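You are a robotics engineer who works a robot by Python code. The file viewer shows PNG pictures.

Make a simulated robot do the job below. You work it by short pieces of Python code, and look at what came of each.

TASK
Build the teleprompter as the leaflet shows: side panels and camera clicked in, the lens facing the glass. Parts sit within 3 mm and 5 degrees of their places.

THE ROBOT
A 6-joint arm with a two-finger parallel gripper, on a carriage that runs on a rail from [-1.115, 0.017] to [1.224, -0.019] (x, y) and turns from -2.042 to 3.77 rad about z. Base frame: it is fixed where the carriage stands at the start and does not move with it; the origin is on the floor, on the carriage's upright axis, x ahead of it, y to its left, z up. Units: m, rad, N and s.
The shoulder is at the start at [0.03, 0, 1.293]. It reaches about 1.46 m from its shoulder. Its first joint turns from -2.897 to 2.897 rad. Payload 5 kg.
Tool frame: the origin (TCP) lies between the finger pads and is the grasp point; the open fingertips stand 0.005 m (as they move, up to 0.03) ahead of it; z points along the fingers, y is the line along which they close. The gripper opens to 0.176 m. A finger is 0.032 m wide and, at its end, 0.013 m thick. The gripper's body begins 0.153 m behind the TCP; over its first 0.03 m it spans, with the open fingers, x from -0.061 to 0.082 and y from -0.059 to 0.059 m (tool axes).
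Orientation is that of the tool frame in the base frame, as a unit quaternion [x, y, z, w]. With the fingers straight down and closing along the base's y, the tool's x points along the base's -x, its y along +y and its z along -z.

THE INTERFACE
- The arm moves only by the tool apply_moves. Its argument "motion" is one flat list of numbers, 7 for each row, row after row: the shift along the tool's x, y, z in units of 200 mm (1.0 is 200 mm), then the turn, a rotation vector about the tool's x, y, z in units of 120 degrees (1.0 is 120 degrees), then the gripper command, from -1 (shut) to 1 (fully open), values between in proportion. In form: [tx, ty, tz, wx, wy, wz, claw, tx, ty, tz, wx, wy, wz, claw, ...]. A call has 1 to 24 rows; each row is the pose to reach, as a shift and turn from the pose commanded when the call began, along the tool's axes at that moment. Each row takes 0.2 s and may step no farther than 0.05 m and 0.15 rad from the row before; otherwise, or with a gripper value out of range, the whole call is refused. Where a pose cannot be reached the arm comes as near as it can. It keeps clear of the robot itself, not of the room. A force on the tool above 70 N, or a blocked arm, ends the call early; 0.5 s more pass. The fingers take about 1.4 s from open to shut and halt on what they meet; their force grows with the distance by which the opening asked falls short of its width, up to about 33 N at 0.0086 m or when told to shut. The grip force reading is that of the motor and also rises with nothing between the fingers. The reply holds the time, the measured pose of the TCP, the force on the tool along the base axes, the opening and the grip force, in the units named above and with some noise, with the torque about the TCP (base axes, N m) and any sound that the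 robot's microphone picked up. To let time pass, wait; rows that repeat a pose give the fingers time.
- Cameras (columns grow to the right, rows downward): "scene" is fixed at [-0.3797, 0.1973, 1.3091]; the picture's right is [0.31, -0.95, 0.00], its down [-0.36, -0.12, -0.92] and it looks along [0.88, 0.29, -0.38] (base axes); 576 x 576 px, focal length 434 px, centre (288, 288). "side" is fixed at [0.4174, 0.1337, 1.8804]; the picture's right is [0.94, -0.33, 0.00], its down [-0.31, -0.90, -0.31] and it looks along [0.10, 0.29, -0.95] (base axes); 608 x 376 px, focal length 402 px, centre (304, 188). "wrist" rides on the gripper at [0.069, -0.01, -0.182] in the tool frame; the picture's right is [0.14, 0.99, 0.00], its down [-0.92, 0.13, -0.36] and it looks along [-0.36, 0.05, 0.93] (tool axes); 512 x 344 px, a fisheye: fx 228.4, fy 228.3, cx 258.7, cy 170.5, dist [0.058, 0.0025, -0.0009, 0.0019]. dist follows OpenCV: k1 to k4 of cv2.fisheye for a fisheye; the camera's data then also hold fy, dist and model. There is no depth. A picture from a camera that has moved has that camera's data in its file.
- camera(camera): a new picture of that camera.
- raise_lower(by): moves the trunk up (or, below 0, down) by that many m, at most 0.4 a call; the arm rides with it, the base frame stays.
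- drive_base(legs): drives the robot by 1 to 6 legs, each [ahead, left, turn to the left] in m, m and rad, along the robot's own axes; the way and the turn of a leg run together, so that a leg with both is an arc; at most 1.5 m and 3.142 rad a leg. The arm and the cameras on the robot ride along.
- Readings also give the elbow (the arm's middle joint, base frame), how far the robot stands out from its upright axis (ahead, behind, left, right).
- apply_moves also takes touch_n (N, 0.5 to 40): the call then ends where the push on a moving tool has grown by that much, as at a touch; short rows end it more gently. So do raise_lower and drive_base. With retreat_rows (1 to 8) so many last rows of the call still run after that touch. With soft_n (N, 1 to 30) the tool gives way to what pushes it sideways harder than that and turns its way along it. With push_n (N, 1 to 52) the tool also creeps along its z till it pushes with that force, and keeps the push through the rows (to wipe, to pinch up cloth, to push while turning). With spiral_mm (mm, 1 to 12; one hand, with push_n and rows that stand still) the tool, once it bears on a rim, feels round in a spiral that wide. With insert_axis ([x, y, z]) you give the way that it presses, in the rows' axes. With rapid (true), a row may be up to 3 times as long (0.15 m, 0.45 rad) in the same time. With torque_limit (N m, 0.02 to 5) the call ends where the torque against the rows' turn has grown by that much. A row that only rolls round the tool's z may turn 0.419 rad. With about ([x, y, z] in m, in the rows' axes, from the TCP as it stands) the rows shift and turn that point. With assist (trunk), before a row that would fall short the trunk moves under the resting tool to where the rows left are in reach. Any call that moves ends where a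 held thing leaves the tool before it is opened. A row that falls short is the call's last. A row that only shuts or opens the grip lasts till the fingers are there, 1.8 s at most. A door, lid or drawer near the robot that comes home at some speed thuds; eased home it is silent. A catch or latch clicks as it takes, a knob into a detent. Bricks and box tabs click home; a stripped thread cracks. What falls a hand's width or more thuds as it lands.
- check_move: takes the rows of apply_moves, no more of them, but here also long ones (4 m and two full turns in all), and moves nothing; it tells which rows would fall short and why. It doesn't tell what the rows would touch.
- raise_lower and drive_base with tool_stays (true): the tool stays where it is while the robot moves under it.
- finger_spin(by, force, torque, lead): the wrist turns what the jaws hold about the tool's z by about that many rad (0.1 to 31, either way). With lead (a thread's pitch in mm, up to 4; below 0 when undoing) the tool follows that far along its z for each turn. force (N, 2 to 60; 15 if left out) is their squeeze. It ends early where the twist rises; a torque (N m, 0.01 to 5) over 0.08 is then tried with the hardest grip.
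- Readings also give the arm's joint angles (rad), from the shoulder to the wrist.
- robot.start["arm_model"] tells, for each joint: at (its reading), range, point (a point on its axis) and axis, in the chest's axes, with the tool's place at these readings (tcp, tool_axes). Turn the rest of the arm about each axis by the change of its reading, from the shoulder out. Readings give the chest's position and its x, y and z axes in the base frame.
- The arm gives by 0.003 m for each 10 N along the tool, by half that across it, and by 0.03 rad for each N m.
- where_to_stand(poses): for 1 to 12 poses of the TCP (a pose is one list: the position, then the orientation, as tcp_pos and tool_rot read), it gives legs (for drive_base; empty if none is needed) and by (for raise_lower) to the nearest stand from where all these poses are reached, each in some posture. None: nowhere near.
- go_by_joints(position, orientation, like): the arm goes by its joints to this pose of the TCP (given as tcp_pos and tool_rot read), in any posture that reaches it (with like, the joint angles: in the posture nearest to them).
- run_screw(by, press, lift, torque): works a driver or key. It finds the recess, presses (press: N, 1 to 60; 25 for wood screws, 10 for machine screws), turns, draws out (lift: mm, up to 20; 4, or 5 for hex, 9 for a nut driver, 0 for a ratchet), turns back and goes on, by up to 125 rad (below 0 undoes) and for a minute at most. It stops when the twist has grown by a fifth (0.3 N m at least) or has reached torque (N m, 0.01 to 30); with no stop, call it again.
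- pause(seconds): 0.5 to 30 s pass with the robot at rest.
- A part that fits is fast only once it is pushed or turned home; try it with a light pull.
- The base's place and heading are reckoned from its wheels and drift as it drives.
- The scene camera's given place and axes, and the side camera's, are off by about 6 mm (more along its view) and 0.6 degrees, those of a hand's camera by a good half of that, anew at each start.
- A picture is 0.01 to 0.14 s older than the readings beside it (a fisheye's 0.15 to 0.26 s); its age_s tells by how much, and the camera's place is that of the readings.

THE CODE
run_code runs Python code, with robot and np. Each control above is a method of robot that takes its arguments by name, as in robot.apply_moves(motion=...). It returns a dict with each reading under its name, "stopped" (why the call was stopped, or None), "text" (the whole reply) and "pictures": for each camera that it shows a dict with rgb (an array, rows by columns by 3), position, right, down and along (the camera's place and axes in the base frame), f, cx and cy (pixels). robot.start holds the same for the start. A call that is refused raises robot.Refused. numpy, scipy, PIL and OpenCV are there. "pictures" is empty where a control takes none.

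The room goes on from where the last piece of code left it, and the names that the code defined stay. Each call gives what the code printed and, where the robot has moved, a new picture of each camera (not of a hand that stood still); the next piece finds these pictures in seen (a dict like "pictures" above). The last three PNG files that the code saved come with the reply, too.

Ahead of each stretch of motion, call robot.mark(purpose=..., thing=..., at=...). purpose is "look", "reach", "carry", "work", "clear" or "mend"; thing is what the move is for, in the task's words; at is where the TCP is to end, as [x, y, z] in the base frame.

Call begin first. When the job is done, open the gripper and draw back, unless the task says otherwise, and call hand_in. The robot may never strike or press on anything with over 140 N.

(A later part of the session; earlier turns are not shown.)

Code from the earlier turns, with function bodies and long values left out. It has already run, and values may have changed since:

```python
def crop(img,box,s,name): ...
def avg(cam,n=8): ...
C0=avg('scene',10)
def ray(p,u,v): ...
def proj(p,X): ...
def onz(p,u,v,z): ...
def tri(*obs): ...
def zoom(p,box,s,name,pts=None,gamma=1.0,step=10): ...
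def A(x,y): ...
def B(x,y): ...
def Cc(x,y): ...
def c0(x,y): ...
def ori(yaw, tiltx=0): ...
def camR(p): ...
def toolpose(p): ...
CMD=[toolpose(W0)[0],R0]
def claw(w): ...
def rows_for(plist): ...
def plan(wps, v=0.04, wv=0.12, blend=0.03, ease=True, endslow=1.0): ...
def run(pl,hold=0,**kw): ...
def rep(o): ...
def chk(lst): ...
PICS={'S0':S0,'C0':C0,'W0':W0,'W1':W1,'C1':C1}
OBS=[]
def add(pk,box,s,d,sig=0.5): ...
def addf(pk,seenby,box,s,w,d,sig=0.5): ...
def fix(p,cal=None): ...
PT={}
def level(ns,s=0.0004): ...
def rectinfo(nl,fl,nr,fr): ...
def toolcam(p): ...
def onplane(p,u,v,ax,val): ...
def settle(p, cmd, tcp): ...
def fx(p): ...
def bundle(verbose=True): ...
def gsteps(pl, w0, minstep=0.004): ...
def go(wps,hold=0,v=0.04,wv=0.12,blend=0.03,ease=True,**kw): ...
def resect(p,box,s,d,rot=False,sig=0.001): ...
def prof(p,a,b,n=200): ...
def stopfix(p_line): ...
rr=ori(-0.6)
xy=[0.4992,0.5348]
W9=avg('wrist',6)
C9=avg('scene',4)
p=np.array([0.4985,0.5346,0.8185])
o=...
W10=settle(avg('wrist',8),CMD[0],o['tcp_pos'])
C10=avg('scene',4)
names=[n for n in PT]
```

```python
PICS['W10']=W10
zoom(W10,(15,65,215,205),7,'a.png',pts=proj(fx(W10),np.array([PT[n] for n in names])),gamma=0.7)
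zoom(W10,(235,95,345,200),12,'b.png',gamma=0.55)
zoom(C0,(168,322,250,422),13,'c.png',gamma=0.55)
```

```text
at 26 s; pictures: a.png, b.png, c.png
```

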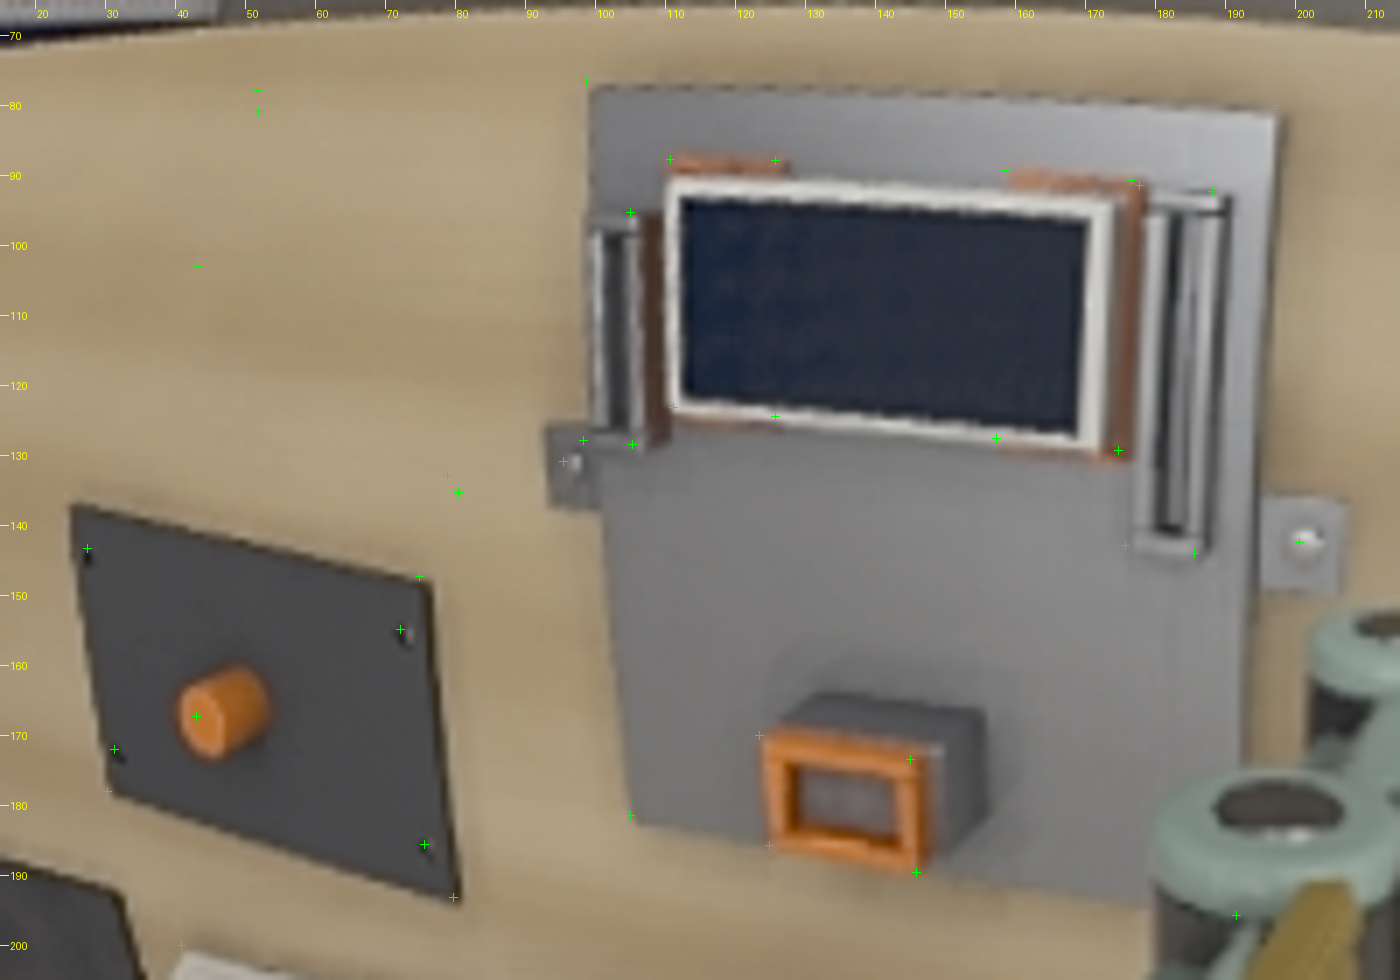

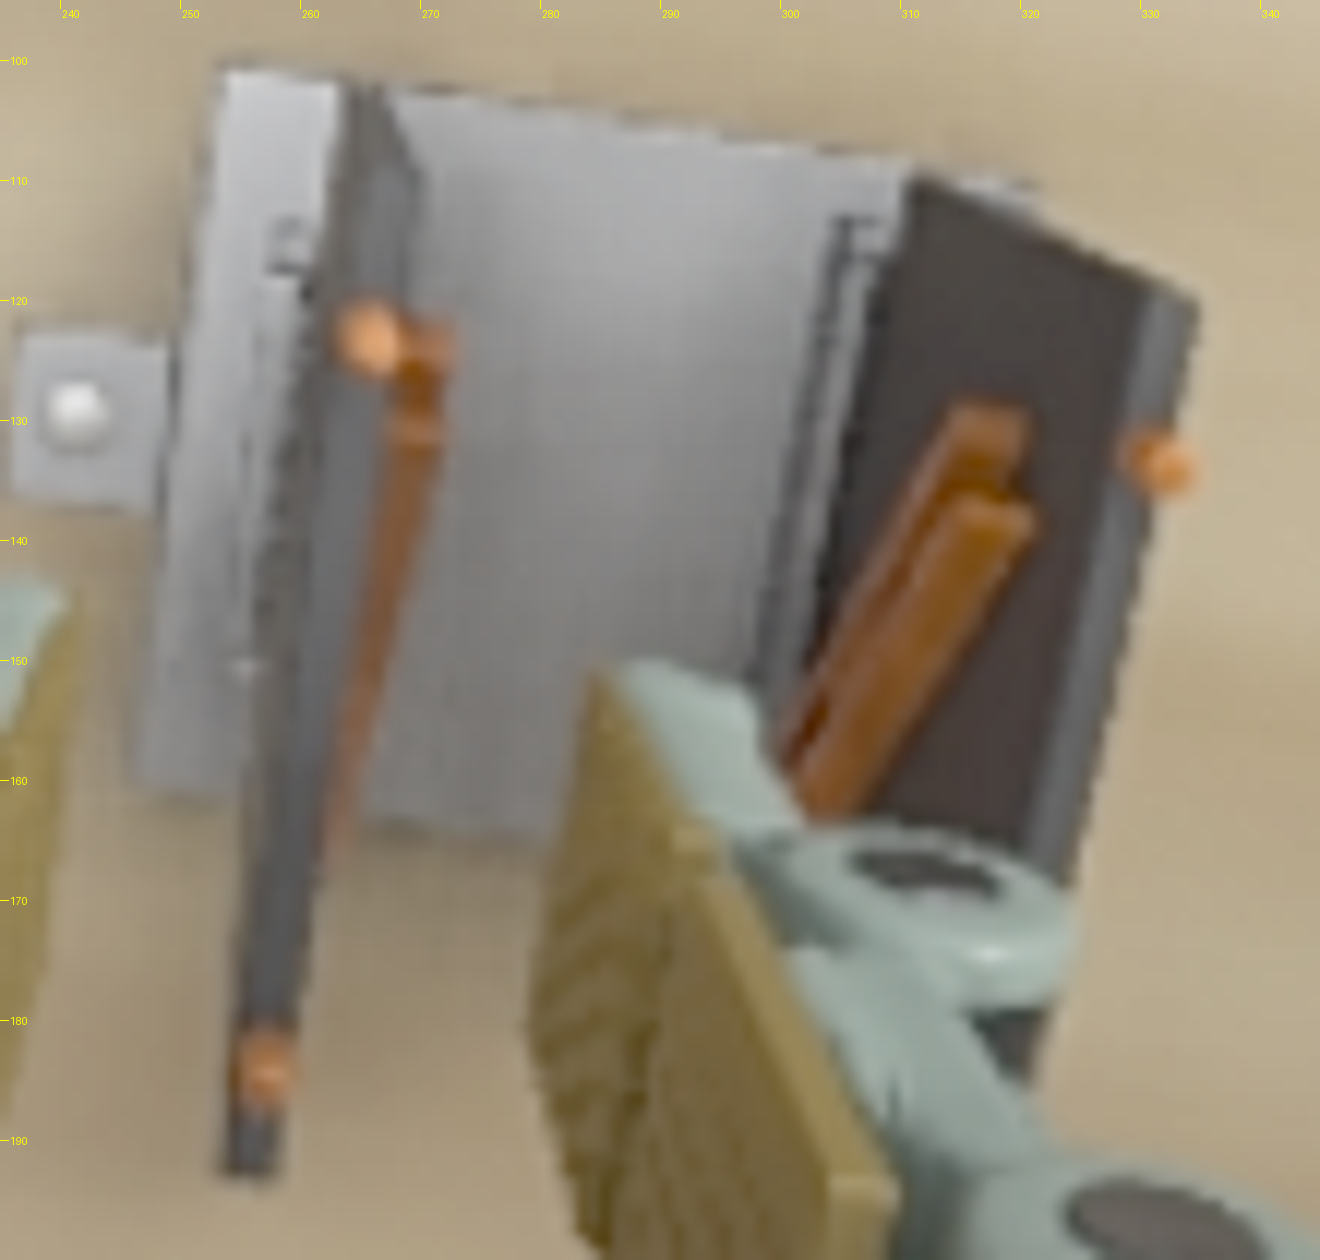

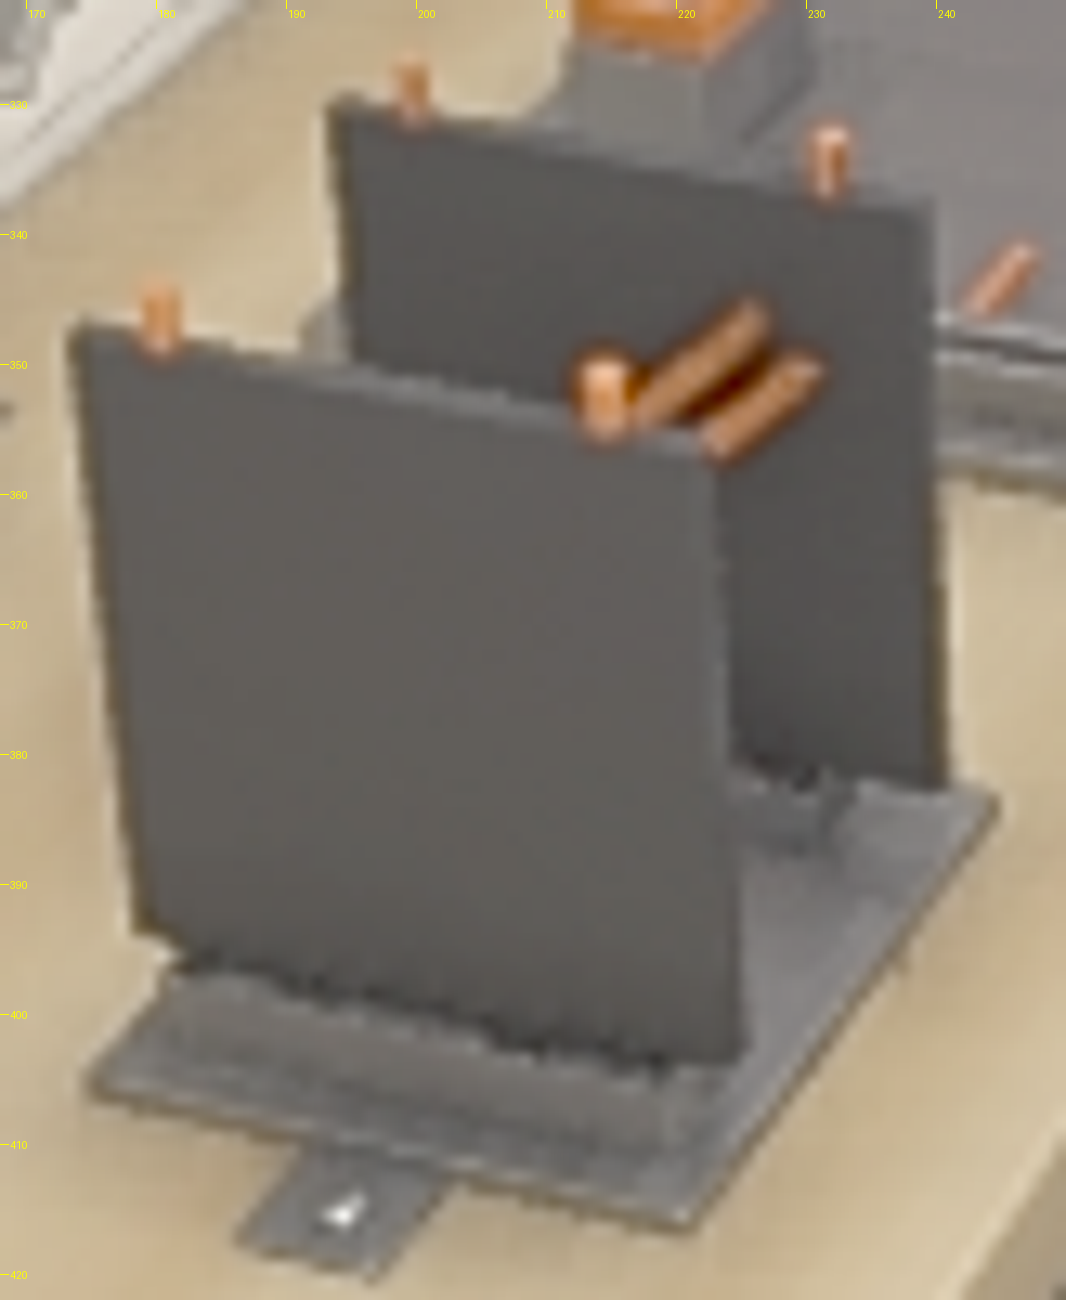

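```python
add('W10',(15,65),7,{'base near-right':(591,88),'base near-left':(1279,115),'base far-right':(634,823),'base screwL':(1304,541),'base screwR':(572,464),'lid nr':(68,503),'lid nl':(429,582),'lid fl':(461,906),'lid fr':(110,795),'lid knob':(202,721),'hole nl':(406,636),'hole fl':(428,850),'hole fr':(119,757),'hole nr':(87,556),
 'shoe nr':(763,741),'shoe nl':(918,764),'shoe fl':(921,873),'shoe fr':(773,846),'sL of':(1203,557),'sL if':(1133,552),'trayL near tip':(1010,177),'trayR near tip':(786,164),'leaf br':(183,950)},0.45)
add('W10',(235,95),12,{'pinR near':(372,342),'pinR far':(267,1073),'pinL near':(1170,468),'rack screwR':(77,410),'rack near-right':(222,68),'pR top far':(250,1178),'pL top near':(1176,293),'pR top near':(392,172),'railU L':(985,513),'railL L':(987,413),'railU R':(416,428),'railL R':(426,337)},0.4)
add('W10',(200,70),7,{'cam button':(657,1318),'sock screwL':(360,1093)},0.5)
add('W10',(0,0),3,{'glass screwL':(881,831),'glass screwR':(634,804),'cam top br':(881,795)},0.7)
add('C0',(168,322),13,{'pR top far':(335,100),'pR top near':(928,205),'pL top near':(712,443),'pL top far':(75,328),'railU R':(757,303),'railL R':(808,366)},0.4)
add('S0',(140,110),7,{'pL top far':(281,400),'pR top far':(468,344),'railU L':(366,600)},0.7)
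addf('W10','W10',(200,70),7,0.040,{(1,-1):(291,523),(1,1):(592,565),(-1,1):(553,772)},0.6)
level(['pinR near','pinR far','pinL near','pinL far'],0.0005); level(['pR top near','pR top far','pL top near','pL top far'],0.0005)
bundle(['base','shoe','sL','sR','pin','pR','pL','rail','rack','lid','hole','cam','glass'])
rectinfo('base near-left','base far-left','base near-right','base far-right')
rectinfo('sL on','sL of','sL in','sL if'); rectinfo('sR in','sR if','sR on','sR of'); rectinfo('shoe nl','shoe fl','shoe nr','shoe fr')
```

```text
S [ -2.2   0.3 -10.1] [ 0.33 -0.33  0.04]
C [ 4.2 -1.1  0.3] [-0.01  0.46  0.01]
W [-1.4 -4.4 -1.6] [ 0.1  -0.12 -0.23]
W sd [0.2 0.6 1.6] [0.08 0.04 0.05] off {'W0': [-0.1, -0.1, -0.1], 'W1': [-0.0, -0.4, 0.2], 'W2': [-0.3, -0.0, 0.0], 'W3': [0.0, 0.3, -0.3], 'W4': [1.0, 1.7, -0.1], 'W8': [0.3, 0.1, 0.1], 'W5': [-0.2, 0.2, -0.3], 'W10': [0.2, -0.1, 0.2]}
hw 0.0158 zt {0.085: 0.0278, 0.176: 0.0051, 0.074: 0.0287, 0.044: 0.0292, 0.04: 0.0304} dy {0.085: 0.0032, 0.176: 0.0013, 0.074: 0.001, 0.044: 0.0006, 0.04: 0.0009} rms {'S0': 0.33, 'C0': 0.33, 'W0': 0.3, 'W1': 0.25, 'W2': 0.15, 'W3': 0.15, 'W4': 0.34, 'W8': 0.29, 'W5': 0.16, 'W10': 0.26}
finger rms 0.35
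bad [('lid fl', 'W4', [0.9, 0.1])]
base near-left [0.4054 0.4851 0.7862] [0.5 0.4 1.8]
base near-right [0.5883 0.4828 0.7862] [0.4 0.4 1.8]
base far-right [0.5911 0.6818 0.7862] [0.5 0.5 1.8]
pinL far [0.2276 0.5932 0.909 ] [1.2 1.1 1.9]
pinL near [0.2261 0.5224 0.9093] [0.7 0.6 1.9]
pinR far [0.2992 0.591  0.909 ] [0.6 0.8 1.9]
pinR near [0.2982 0.5211 0.9093] [0.6 0.6 1.9]
rack near-left [0.208  0.5096 0.7831] [1.4 1.2 2.4]
rack near-right [0.3163 0.5076 0.7833] [0.7 0.6 2.2]
rack screwL [0.1947 0.5574 0.783 ] [1.3 1.1 2. ]
lid knob [0.7486 0.6634 0.8047] [1.1 0.7 2.2]
lid nl [0.6612 0.6186 0.7832] [0.5 0.4 1.9]
lid fl [0.6701 0.7225 0.7833] [0.6 0.6 1.9]
lid fr [0.8381 0.7092 0.7835] [1.  0.7 1.9]
lid nr [0.8275 0.6042 0.7834] [1.2 0.8 1.9]
cam button [0.2164 0.7544 0.8446] [0.9 1.3 2.2]
cam top bl [0.1521 0.7133 0.8406] [2.3 2.7 3.2]
cam top fl [0.1695 0.6885 0.8426] [2.4 2.7 3.3]
cam top br [0.2134 0.7725 0.8429] [1.2 2.  2.7]
cam top fr [0.2344 0.7486 0.8427] [2.3 2.6 3.2]
glass tl [0.2074 0.8674 0.9076] [1.4 1.9 2.4]
glass tr [0.3478 0.863  0.9085] [1.5 1.9 2.4]
glass screwL [0.1852 0.868  0.7831] [1.1 1.5 2. ]
glass screwR [0.3688 0.865  0.7833] [0.9 1.4 2. ]
shoe nl [0.4786 0.6359 0.8217] [0.6 0.6 2. ]
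shoe fl [0.4794 0.6652 0.822 ] [0.5 0.7 2. ]
shoe fr [0.5207 0.664  0.822 ] [0.6 0.7 2. ]
shoe nr [0.5201 0.6349 0.822 ] [0.6 0.6 2. ]
base screwR [0.6024 0.5816 0.7831] [0.4 0.3 1.9]
hole nl [0.672  0.6353 0.7834] [0.5 0.4 1.9]
hole fl [0.6779 0.7052 0.7835] [0.6 0.6 1.9]
hole fr [0.8275 0.6924 0.7835] [1.  0.7 1.9]
base far-left [0.4077 0.6851 0.7861] [0.6 0.7 1.9]
base screwL [0.3944 0.585  0.7831] [0.5 0.7 2. ]
rack screwR [0.3303 0.5548 0.783 ] [0.6 0.7 2. ]
hole nr [0.8198 0.6211 0.784 ] [2.4 1.  2.8]
sL on [0.414  0.5042 0.7996] [0.5 0.5 2. ]
sL of [0.4147 0.5858 0.7995] [0.5 0.5 2. ]
sL in [0.4309 0.504  0.7997] [0.5 0.5 2. ]
sL if [0.4316 0.5858 0.7996] [0.5 0.5 2. ]
sR in [0.5637 0.5142 0.7996] [0.4 0.4 2. ]
sR if [0.5659 0.5714 0.7996] [0.5 0.3 2. ]
sR on [0.581  0.5136 0.7996] [0.4 0.4 2. ]
sR of [0.5818 0.5713 0.7996] [0.4 0.3 2. ]
pR top far [0.2993 0.6061 0.9008] [0.6 0.7 1.9]
pL top near [0.2259 0.5075 0.9009] [0.7 0.6 1.9]
pR top near [0.2982 0.507  0.9007] [0.6 0.5 1.9]
railU L [0.227  0.5392 0.8552] [2.7 2.1 9.7]
railU R [0.2919 0.533  0.8824] [0.6 0.6 2. ]
railL R [0.2915 0.5254 0.8732] [0.6 0.6 2. ]
pL top far [0.2267 0.6076 0.9008] [1.3 1.2 1.9]
centre [0.4981 0.5837 0.7862] len 0.1832 0.1995 yaw -0.88 -0.73
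centre [0.4228 0.5449 0.7996] len 0.0169 0.0817 yaw -0.36 -0.49
centre [0.5731 0.5426 0.7996] len 0.0166 0.0575 yaw -1.23 -1.5
centre [0.4997 0.65   0.8219] len 0.0415 0.0292 yaw -1.54 -1.35
at 26 s; pictures: none, as the robot has not moved
```

```python
rr=ori(89.45); p=np.array([0.2987,0.5563,0.909])
o=go([(p,rr,0.022)],v=0.02); print(o['tcp_pos'],o['force'])
o=run([(p,rr,0.0)],hold=2); rep(o)
W11=settle(avg('wrist',6),CMD[0],o['tcp_pos']); C11=avg('scene',4)
zoom(W11,(200,70,400,260),7,'a.png',gamma=0.65)
zoom(C11,(168,300,250,422),10,'c.png',gamma=0.55)
```

```text
[0.3004, 0.5581, 0.9106] [-0.3, 1.3, -1.0]
t: 28.3
tcp_pos: [0.3003, 0.5578, 0.9106]
tool_rot: [-0.702, 0.712, 0.004, 0.001]
force: [0.0, -1.2, 0.7]
mean force: [0.01, -0.09, -0.11]
torque: [0.0, -0.02, -0.03]
grip_width: 0.0061
gripper_force: 31.6
joint angles: [-1.117, 0.822, 0.0, 2.178, 0.04, 0.14, -0.482]
elbow: [0.2528, 0.4575, 1.7018]
joints allow a turn about the tool's z of: [3.491, -2.618]
trunk travel left (down, up): [-0.26, 0.09]
robot x, y, heading: [0.002, -0.0037, -0.004]
stands out: [1.456, 1.347, 0.62, 0.247]
chest position: [-0.0004, 0.0007, 1.2931]
chest axes: [[1.0, 0.0, 0.0], [0.0, 1.0, 0.0], [0.0, 0.0, 1.0]]
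camTCP [0.2999 0.5568 0.9094] cmd [0.2987 0.5563 0.909 ] rot err deg [ 0.39  0.22 -0.17]
at 28 s; pictures: scene, wrist, side, a.png, c.png
```

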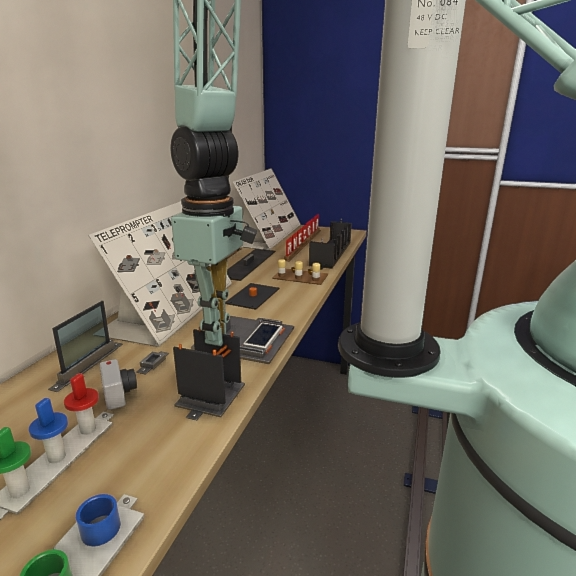

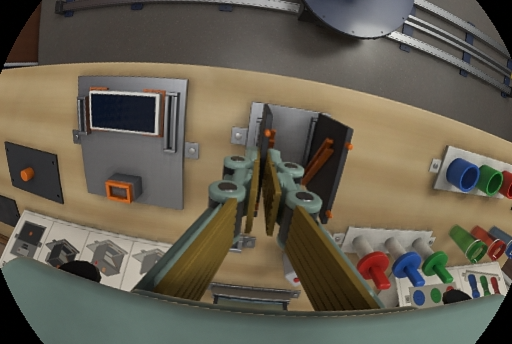

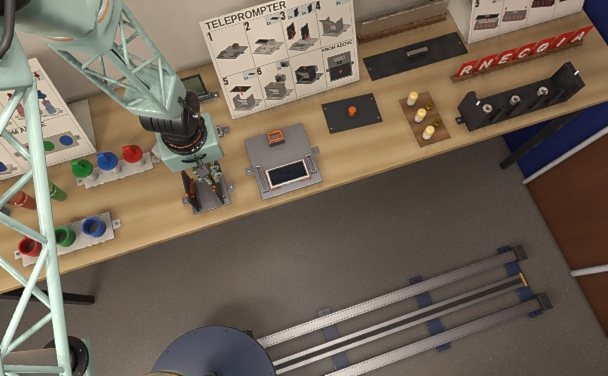

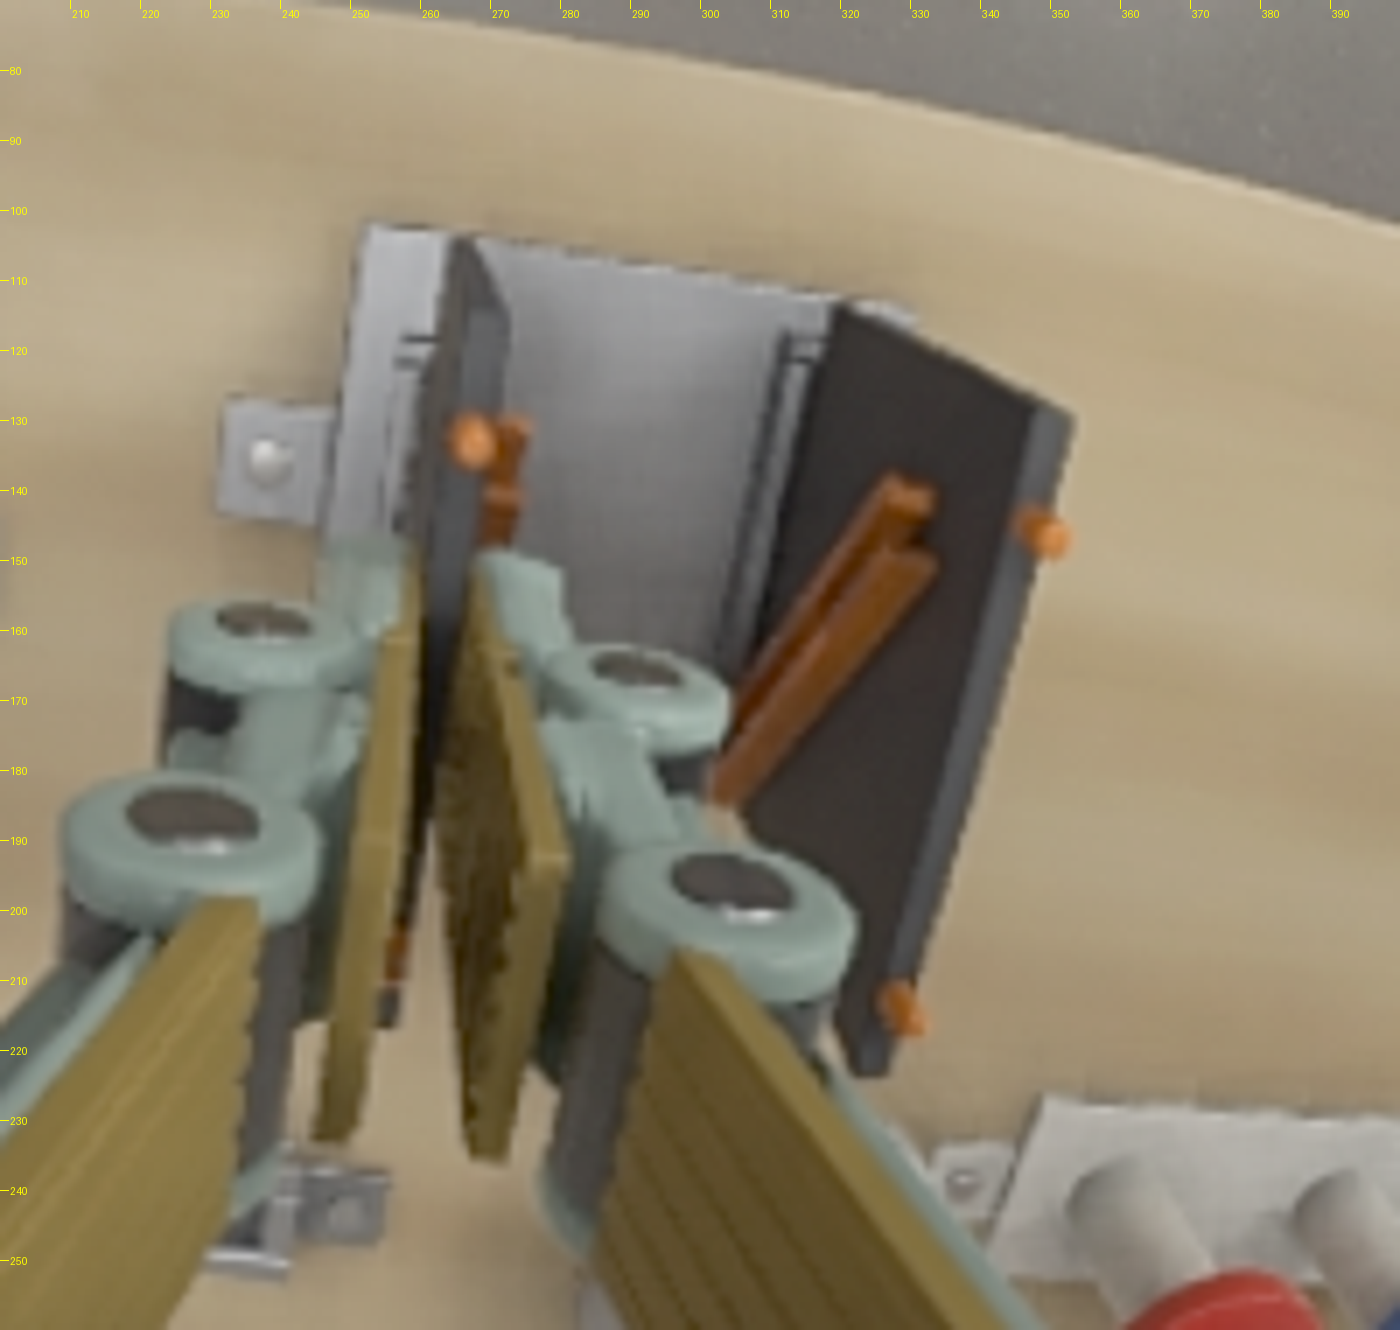

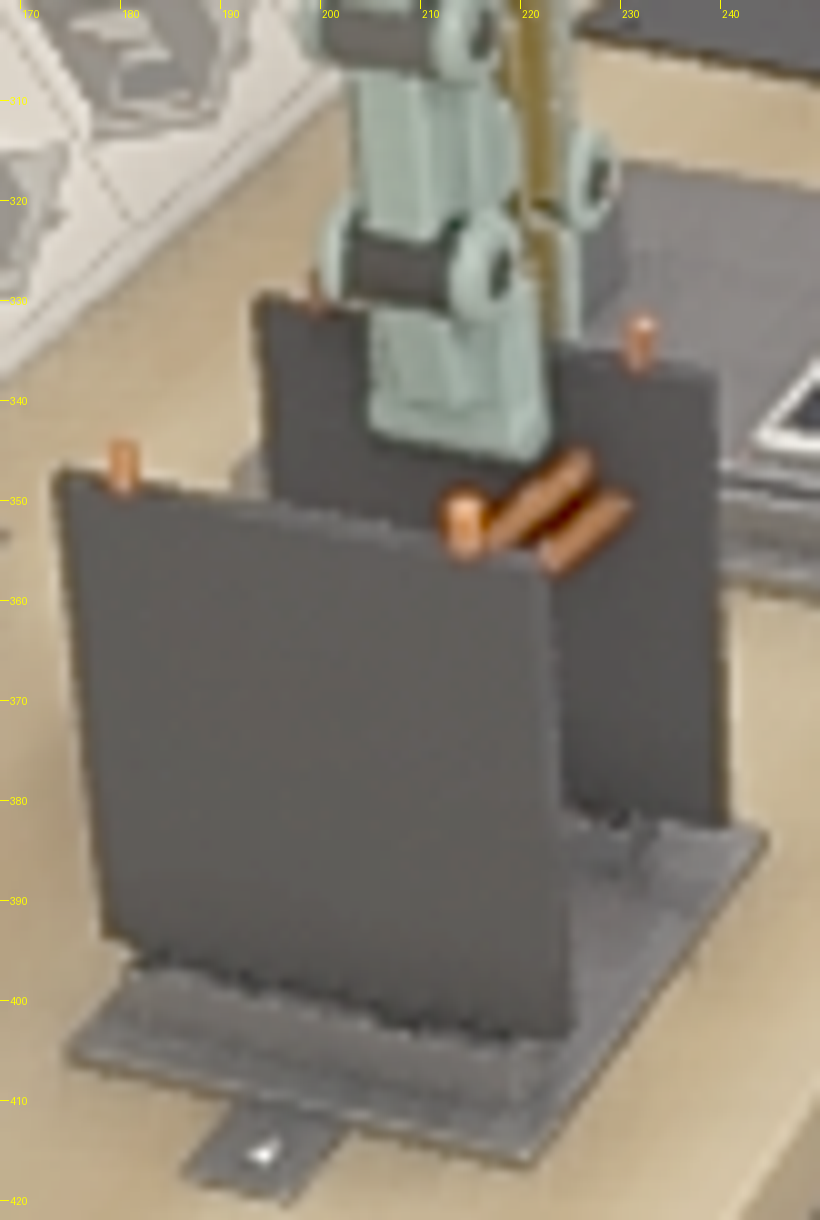

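```python
robot.mark(purpose='carry',thing='right side panel',at=[0.5731,0.5426,0.914])
rr=ori(89.15)
o=go([([0.2987,0.5563,0.956],rr,0.0),([0.568,0.5428,0.956],rr,0.0),([0.5731,0.5426,0.935],rr,0.0)],v=0.028,blend=0.018,hold=1)
rep(o)
W12=settle(avg('wrist',8),CMD[0],o['tcp_pos']); C12=avg('scene',8); S12=avg('side',4)
names=[n for n in PT]
zoom(W12,(0,0,512,344),3,'b.png',step=20)
zoom(W12,(225,80,425,240),7,'a.png',pts=proj(fx(W12),np.array([PT[n] for n in names])),gamma=0.65)
zoom(C12,(235,255,305,345),14,'c.png',gamma=0.6,pts=proj(fx(C12),np.array([PT[n] for n in ('sR in','sR if','sR on','sR of')])))
```

```text
t: 32.0
tcp_pos: [0.5742, 0.5417, 0.9341]
tool_rot: [-0.7, 0.715, 0.002, 0.0]
force: [-0.2, 0.6, -1.2]
torque: [-0.04, 0.03, 0.01]
grip_width: 0.0061
gripper_force: 31.1
joint angles: [-0.782, 0.874, 0.0, 1.827, 0.007, 0.44, -0.773]
elbow: [0.403, 0.3698, 1.6751]
joints allow a turn about the tool's z of: [3.665, -2.094]
trunk travel left (down, up): [-0.26, 0.09]
robot x, y, heading: [0.002, -0.0037, -0.004]
stands out: [1.456, 1.347, 0.612, 0.247]
chest position: [-0.0002, 0.0009, 1.2931]
chest axes: [[1.0, 0.0, -0.0001], [0.0, 1.0, -0.0002], [0.0001, 0.0002, 1.0]]
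camTCP [0.5743 0.5418 0.9343] cmd [0.5731 0.5426 0.935 ] rot err deg [ 0.1   0.1  -0.26]
at 32 s; pictures: scene, wrist, side, b.png, a.png, c.png
```

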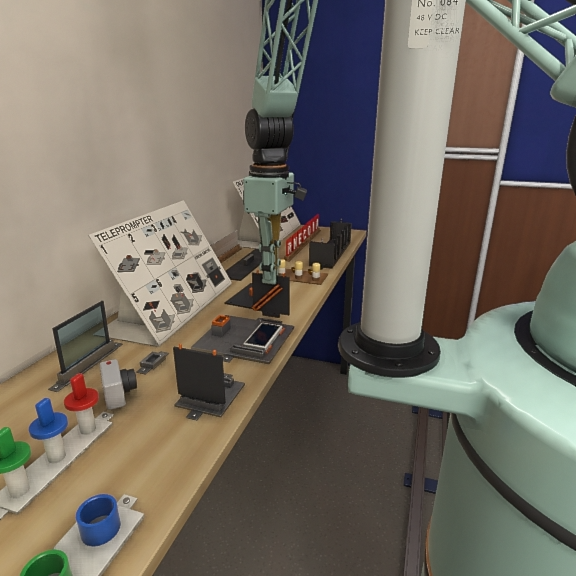

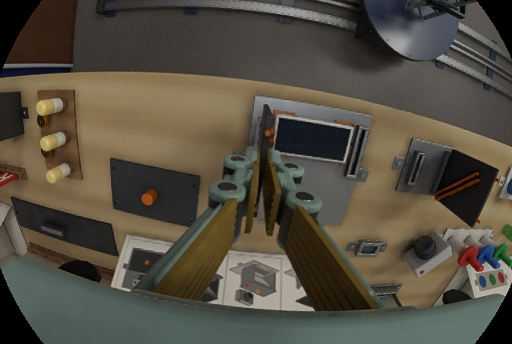

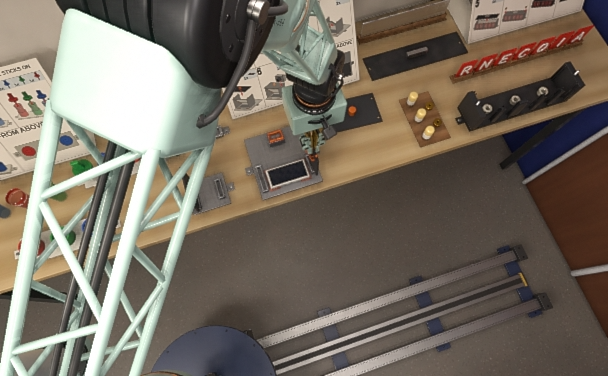

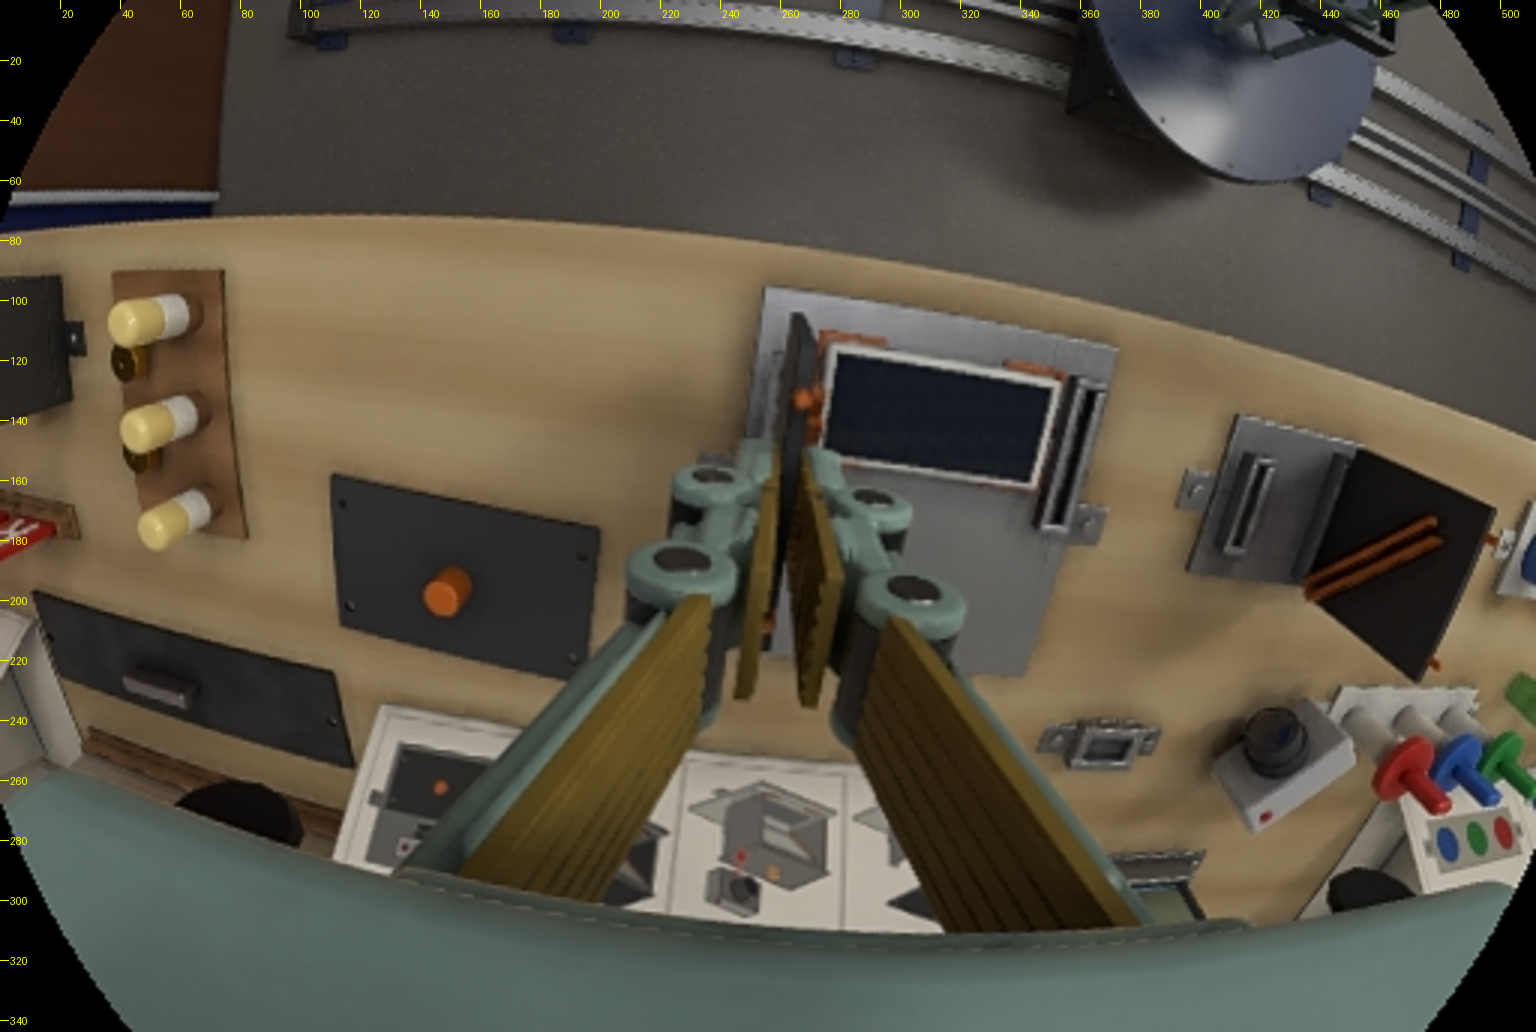

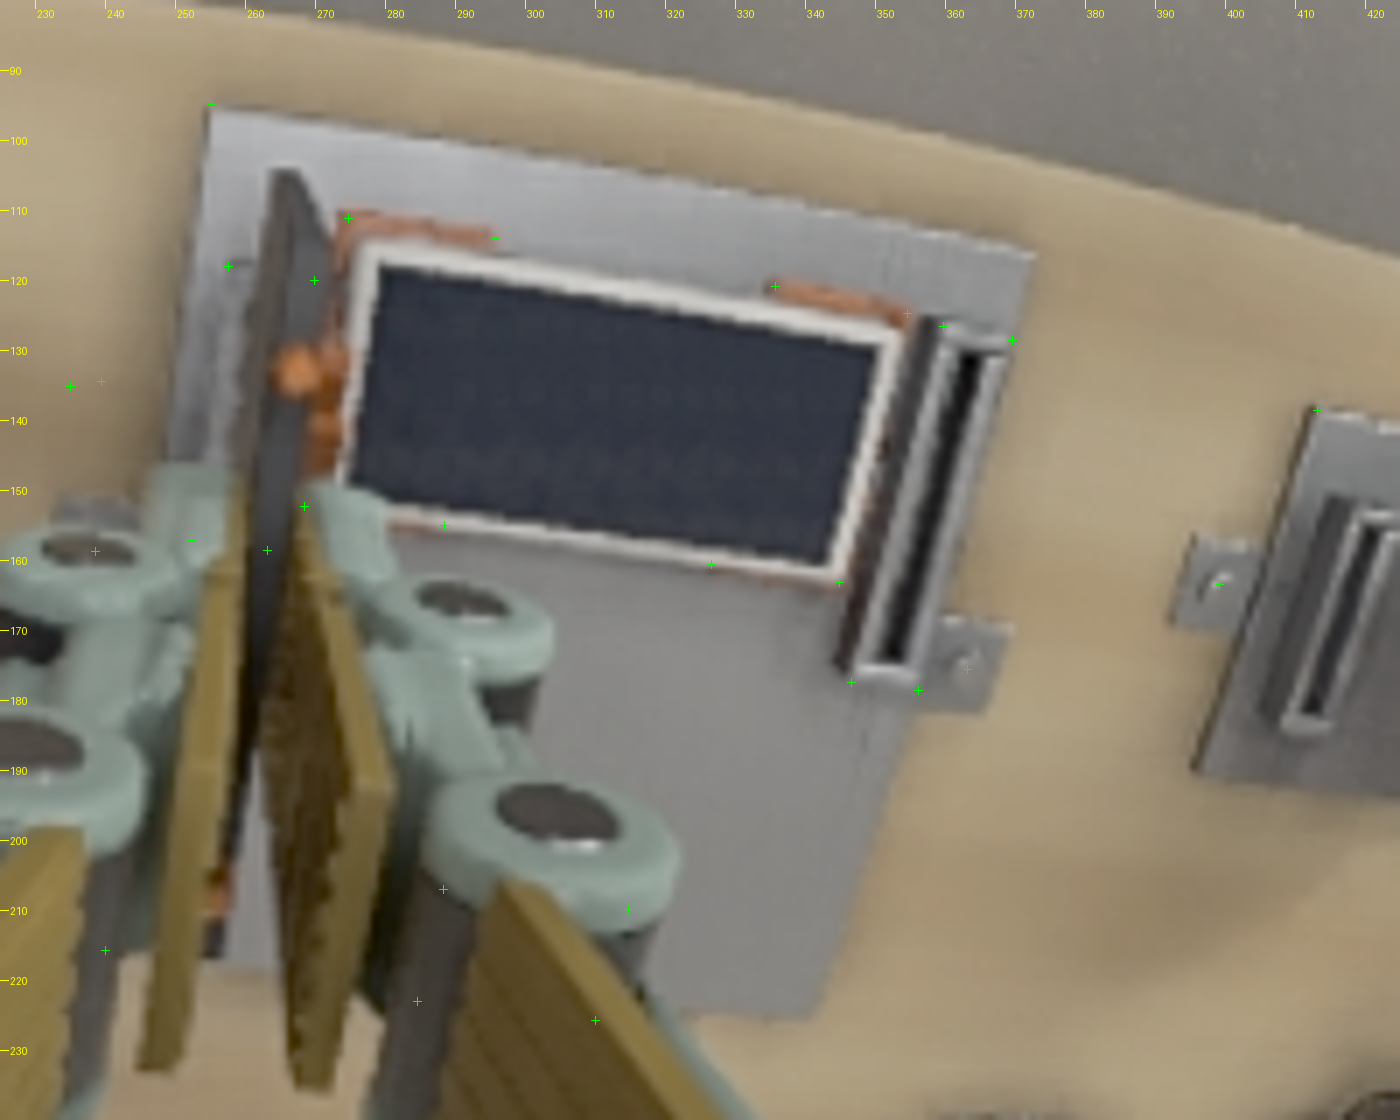

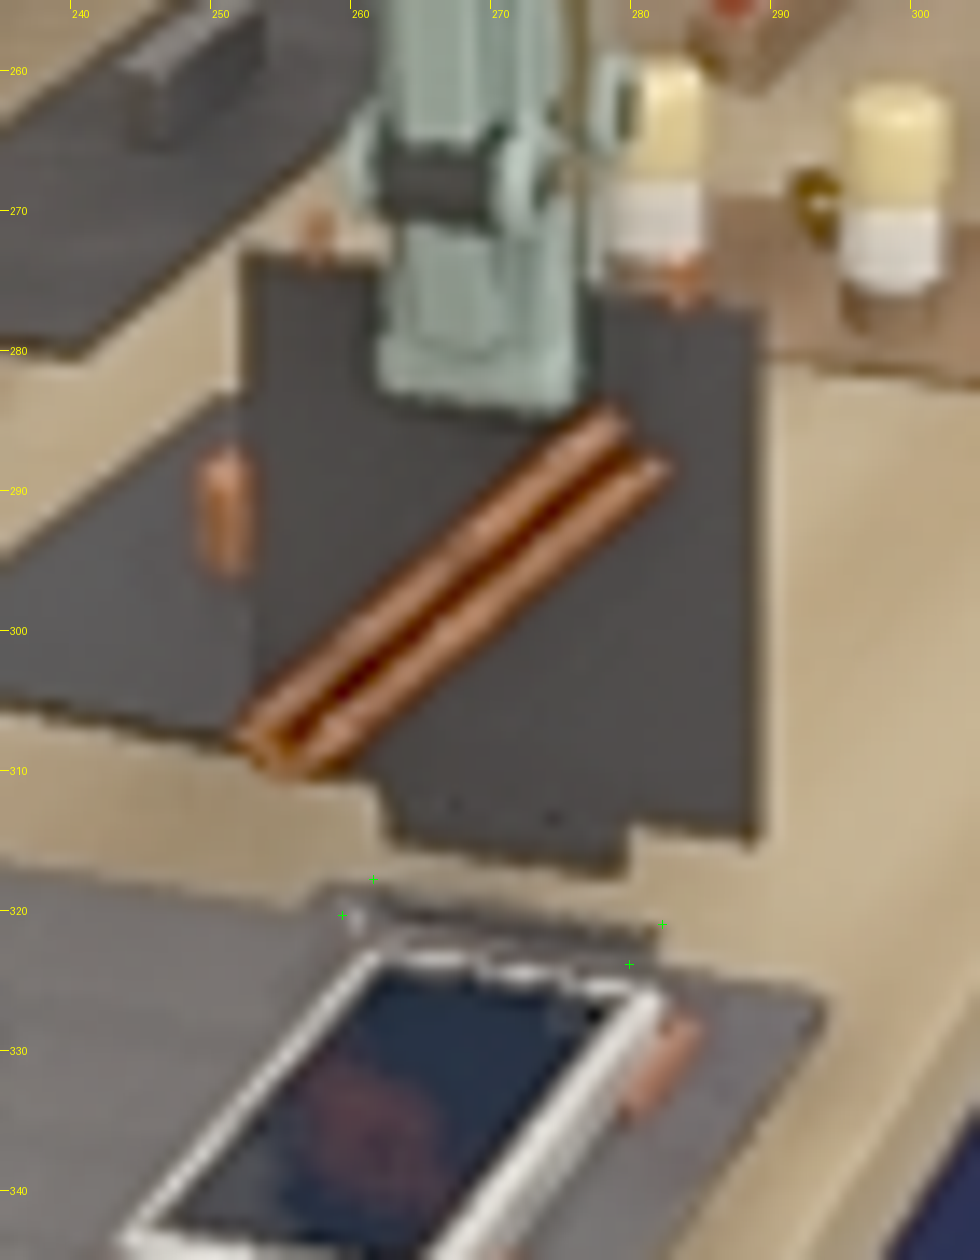

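```python
PICS['W12']=W12; W12['sig']=0.0006; PICS['W11']=W11; W11['sig']=0.0008
add('W12',(225,80),7,{'base near-right':(209,107),'base near-left':(1037,254),'base far-left':(812,1018),'base screwL':(965,662),'rack screwR':(1220,581),'rack near-right':(1310,409),'trayL near tip':(768,287),'trayR near tip':(494,236),'trayR near':(345,219),'sL of':(917,685),'sL if':(851,680),'sL in':(945,322),'sL on':(1012,337),'sR on':(229,262)},0.45)
add('W12',(0,0),3,{'lid nr':(331,474),'lid nl':(600,528),'lid fr':(340,625),'lid knob':(442,598),'hole nr':(343,504),'hole nl':(582,555),'hole fl':(574,659),'hole fr':(349,606),'leaf br':(382,704),'cam button':(1266,817),'sock screwR':(1051,740),'sock screwL':(1148,738)},0.6)
add('W11',(200,70),7,{'pinL near':(1049,539),'pinL far':(910,1021),'rack screwR':(268,460),'rack near-right':(366,225),'pL top near':(1056,413),'pL top far':(868,1076),'railU L':(905,562),'railL L':(908,490)},0.45)
add('W11',(0,0),1,{},0.5)
OBS[:]=[o for o in OBS if not (o[0]=='railU L' and o[1]=='S0')]
add('W12',(0,0),3,{'railU L':(1438,540),'railL L':(1434,520),'pL top near':(1496,508),'pL top far':(1420,682)},0.7)
bundle(['base','sL','sR','pin','pL','rail','hole'])
rectinfo('sL on','sL of','sL in','sL if'); rectinfo('sR in','sR if','sR on','sR of'); rectinfo('base near-left','base far-left','base near-right','base far-right')
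tp,tr=toolpose(W12); tp=tp+W12['off']; print('tcp',tp.round(4))
F=fx(C12)
for n,(x,y) in {'top far':(241,256),'top near':(762,315),'bot near':(759,848),'tongue near':(626,878),'tongue far':(388,843),'shoulder near':(627,828),'shoulder far':(381,788)}.items(): print(n,onplane(F,235+x/14,255+y/14,0,tp[0]-0.0025).round(4))
T=toolcam(W12)
for n,(x,y,z) in {'bot near':(284,171,0.111),'top near':(313,243,0.009),'pin near':(297,370,0.0005),'top far':(213,957,0.009)}.items(): print(n,onplane(T,225+x/7,80+y/7,2,z).round(4),onz(fx(W12),225+x/7,80+y/7,tp[2]-z).round(4))
```

```text
S [-1.9  1.4 -9.6] [ 0.39 -0.34 -0.01]
C [ 4.9 -0.4  0.9] [0.03 0.43 0.02]
W [-1.4 -4.5 -1.8] [ 0.06 -0.11 -0.23]
W sd [0.2 0.6 1.6] [0.07 0.04 0.05] off {'W0': [-0.2, -0.1, -0.1], 'W1': [-0.0, -0.4, 0.1], 'W2': [-0.2, 0.0, -0.0], 'W3': [0.1, 0.4, -0.3], 'W4': [1.1, 1.7, -0.2], 'W8': [0.3, 0.1, -0.1], 'W5': [-0.1, 0.2, -0.3], 'W10': [0.2, -0.2, 0.1], 'W12': [-0.1, 0.2, 0.4], 'W11': [-0.1, -0.0, 0.5]}
hw 0.0158 zt {0.085: 0.0276, 0.176: 0.0051, 0.074: 0.0285, 0.044: 0.0291, 0.04: 0.0302} dy {0.085: 0.0032, 0.176: 0.0014, 0.074: 0.001, 0.044: 0.0006, 0.04: 0.0009} rms {'S0': 0.32, 'C0': 0.34, 'W0': 0.3, 'W1': 0.25, 'W2': 0.15, 'W3': 0.15, 'W4': 0.35, 'W8': 0.34, 'W5': 0.16, 'W10': 0.24, 'W12': 0.38, 'W11': 0.18}
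finger rms 0.35
bad [('lid fl', 'W4', [0.9, 0.1]), ('sock screwL', 'W12', [-0.2, 1.5])]
base near-left [0.4055 0.4852 0.7865] [0.4 0.4 1.8]
base near-right [0.5884 0.483  0.7865] [0.3 0.3 1.7]
base far-right [0.5911 0.6817 0.7865] [0.4 0.5 1.8]
pinL far [0.2271 0.5921 0.909 ] [0.7 0.8 1.8]
pinL near [0.2264 0.5221 0.9092] [0.6 0.5 1.8]
pinR far [0.2992 0.591  0.9089] [0.6 0.7 1.8]
pinR near [0.2983 0.521  0.9092] [0.6 0.6 1.8]
base screwR [0.6025 0.5816 0.7833] [0.4 0.3 1.8]
hole nl [0.672  0.6353 0.7838] [0.5 0.4 1.8]
hole fl [0.6778 0.7051 0.7839] [0.6 0.6 1.8]
hole fr [0.8274 0.6924 0.7838] [0.9 0.7 1.8]
base far-left [0.4079 0.6848 0.7864] [0.5 0.7 1.8]
base screwL [0.3945 0.5846 0.783 ] [0.5 0.6 1.9]
hole nr [0.8198 0.6214 0.7846] [2.  1.  2.6]
sL on [0.414  0.5041 0.7995] [0.4 0.4 1.8]
sL of [0.4147 0.5856 0.7994] [0.4 0.4 1.8]
sL in [0.4308 0.5038 0.7995] [0.5 0.4 1.8]
sL if [0.4316 0.5857 0.7995] [0.4 0.5 1.8]
sR in [0.5637 0.5141 0.7995] [0.4 0.4 1.8]
sR if [0.5659 0.5714 0.7995] [0.4 0.3 1.8]
sR on [0.581  0.5135 0.7994] [0.4 0.4 1.8]
sR of [0.5818 0.5713 0.7995] [0.4 0.3 1.8]
pL top near [0.2259 0.5074 0.9009] [0.6 0.5 1.8]
railU L [0.234  0.5346 0.8801] [0.9 0.7 2.5]
railL L [0.2334 0.5258 0.8726] [0.9 0.6 2.5]
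railU R [0.2919 0.5329 0.8824] [0.6 0.6 1.9]
railL R [0.2916 0.5253 0.8732] [0.6 0.6 1.9]
pL top far [0.2269 0.607  0.9008] [0.7 0.7 1.8]
centre [0.4228 0.5448 0.7995] len 0.0169 0.0818 yaw -0.34 -0.54
centre [0.5731 0.5426 0.7995] len 0.0166 0.0576 yaw -1.37 -1.51
centre [0.4982 0.5837 0.7865] len 0.1831 0.1992 yaw -0.83 -0.74
tcp [0.5735 0.5424 0.935 ]
top far [0.571  0.5898 0.9269]
top near [0.571  0.4915 0.9273]
bot near [0.571  0.4917 0.8235]
tongue near [0.571  0.5173 0.8135]
tongue far [0.571  0.5639 0.8136]
shoulder near [0.571  0.517  0.8237]
shoulder far [0.571  0.5651 0.8247]
bot near [ 0.0508 -0.001   0.111 ] [0.5733 0.4918 0.824 ]
top near [ 0.0506 -0.0002  0.009 ] [0.5727 0.4918 0.926 ]
pin near [ 0.0367 -0.0003  0.0005] [0.5731 0.5057 0.9345]
top far [-0.0488  0.0014  0.009 ] [0.5731 0.5913 0.926 ]
at 32 s; pictures: none, as the robot has not moved
```

```python
rr=ori(89.4); xy=[0.5721,0.5438]
o=run([(xy+[z],rr,0.0) for z in (0.931,0.927,0.923,0.920,0.917,0.914,0.911,0.908)],touch_n=6)
if o['stopped']: stopfix((xy+[0.95],xy+[0.90],rr))
rep(o)
W13=avg('wrist',6); C13=avg('scene',6)
zoom(W13,(225,80,425,240),7,'a.png',gamma=0.65)
zoom(C13,(235,255,305,345),14,'c.png',gamma=0.6)
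```

```text
STOPPED stopped in row 8: the force on the tool changed by as much as was asked; the commanded pose now lies on the row's line, as far along as the tool got
t: 34.3
tcp_pos: [0.5733, 0.5433, 0.9122]
tool_rot: [-0.7, 0.715, 0.003, 0.0]
force: [-4.0, 0.8, -2.2]
torque: [0.08, 0.03, -0.01]
grip_width: 0.0061
gripper_force: 30.9
joint angles: [-0.782, 0.906, 0.0, 1.826, 0.014, 0.412, -0.78]
elbow: [0.4118, 0.3787, 1.6563]
joints allow a turn about the tool's z of: [3.665, -2.094]
trunk travel left (down, up): [-0.26, 0.09]
robot x, y, heading: [0.002, -0.0037, -0.004]
stands out: [1.456, 1.347, 0.612, 0.247]
chest position: [-0.0005, 0.0007, 1.2931]
chest axes: [[1.0, 0.0001, 0.0001], [-0.0001, 1.0, 0.0], [-0.0001, 0.0, 1.0]]
heard: snap
stopped in row 8: the force on the tool changed by as much as was asked; the commanded pose now lies on the row's line, as far along as the tool got
camTCP [0.5718 0.5426 0.9114] cmd [0.5721 0.5438 0.9118] rot err deg [ 0.2   0.31 -0.51]
at 34 s; pictures: scene, wrist, side, a.png, c.png
```

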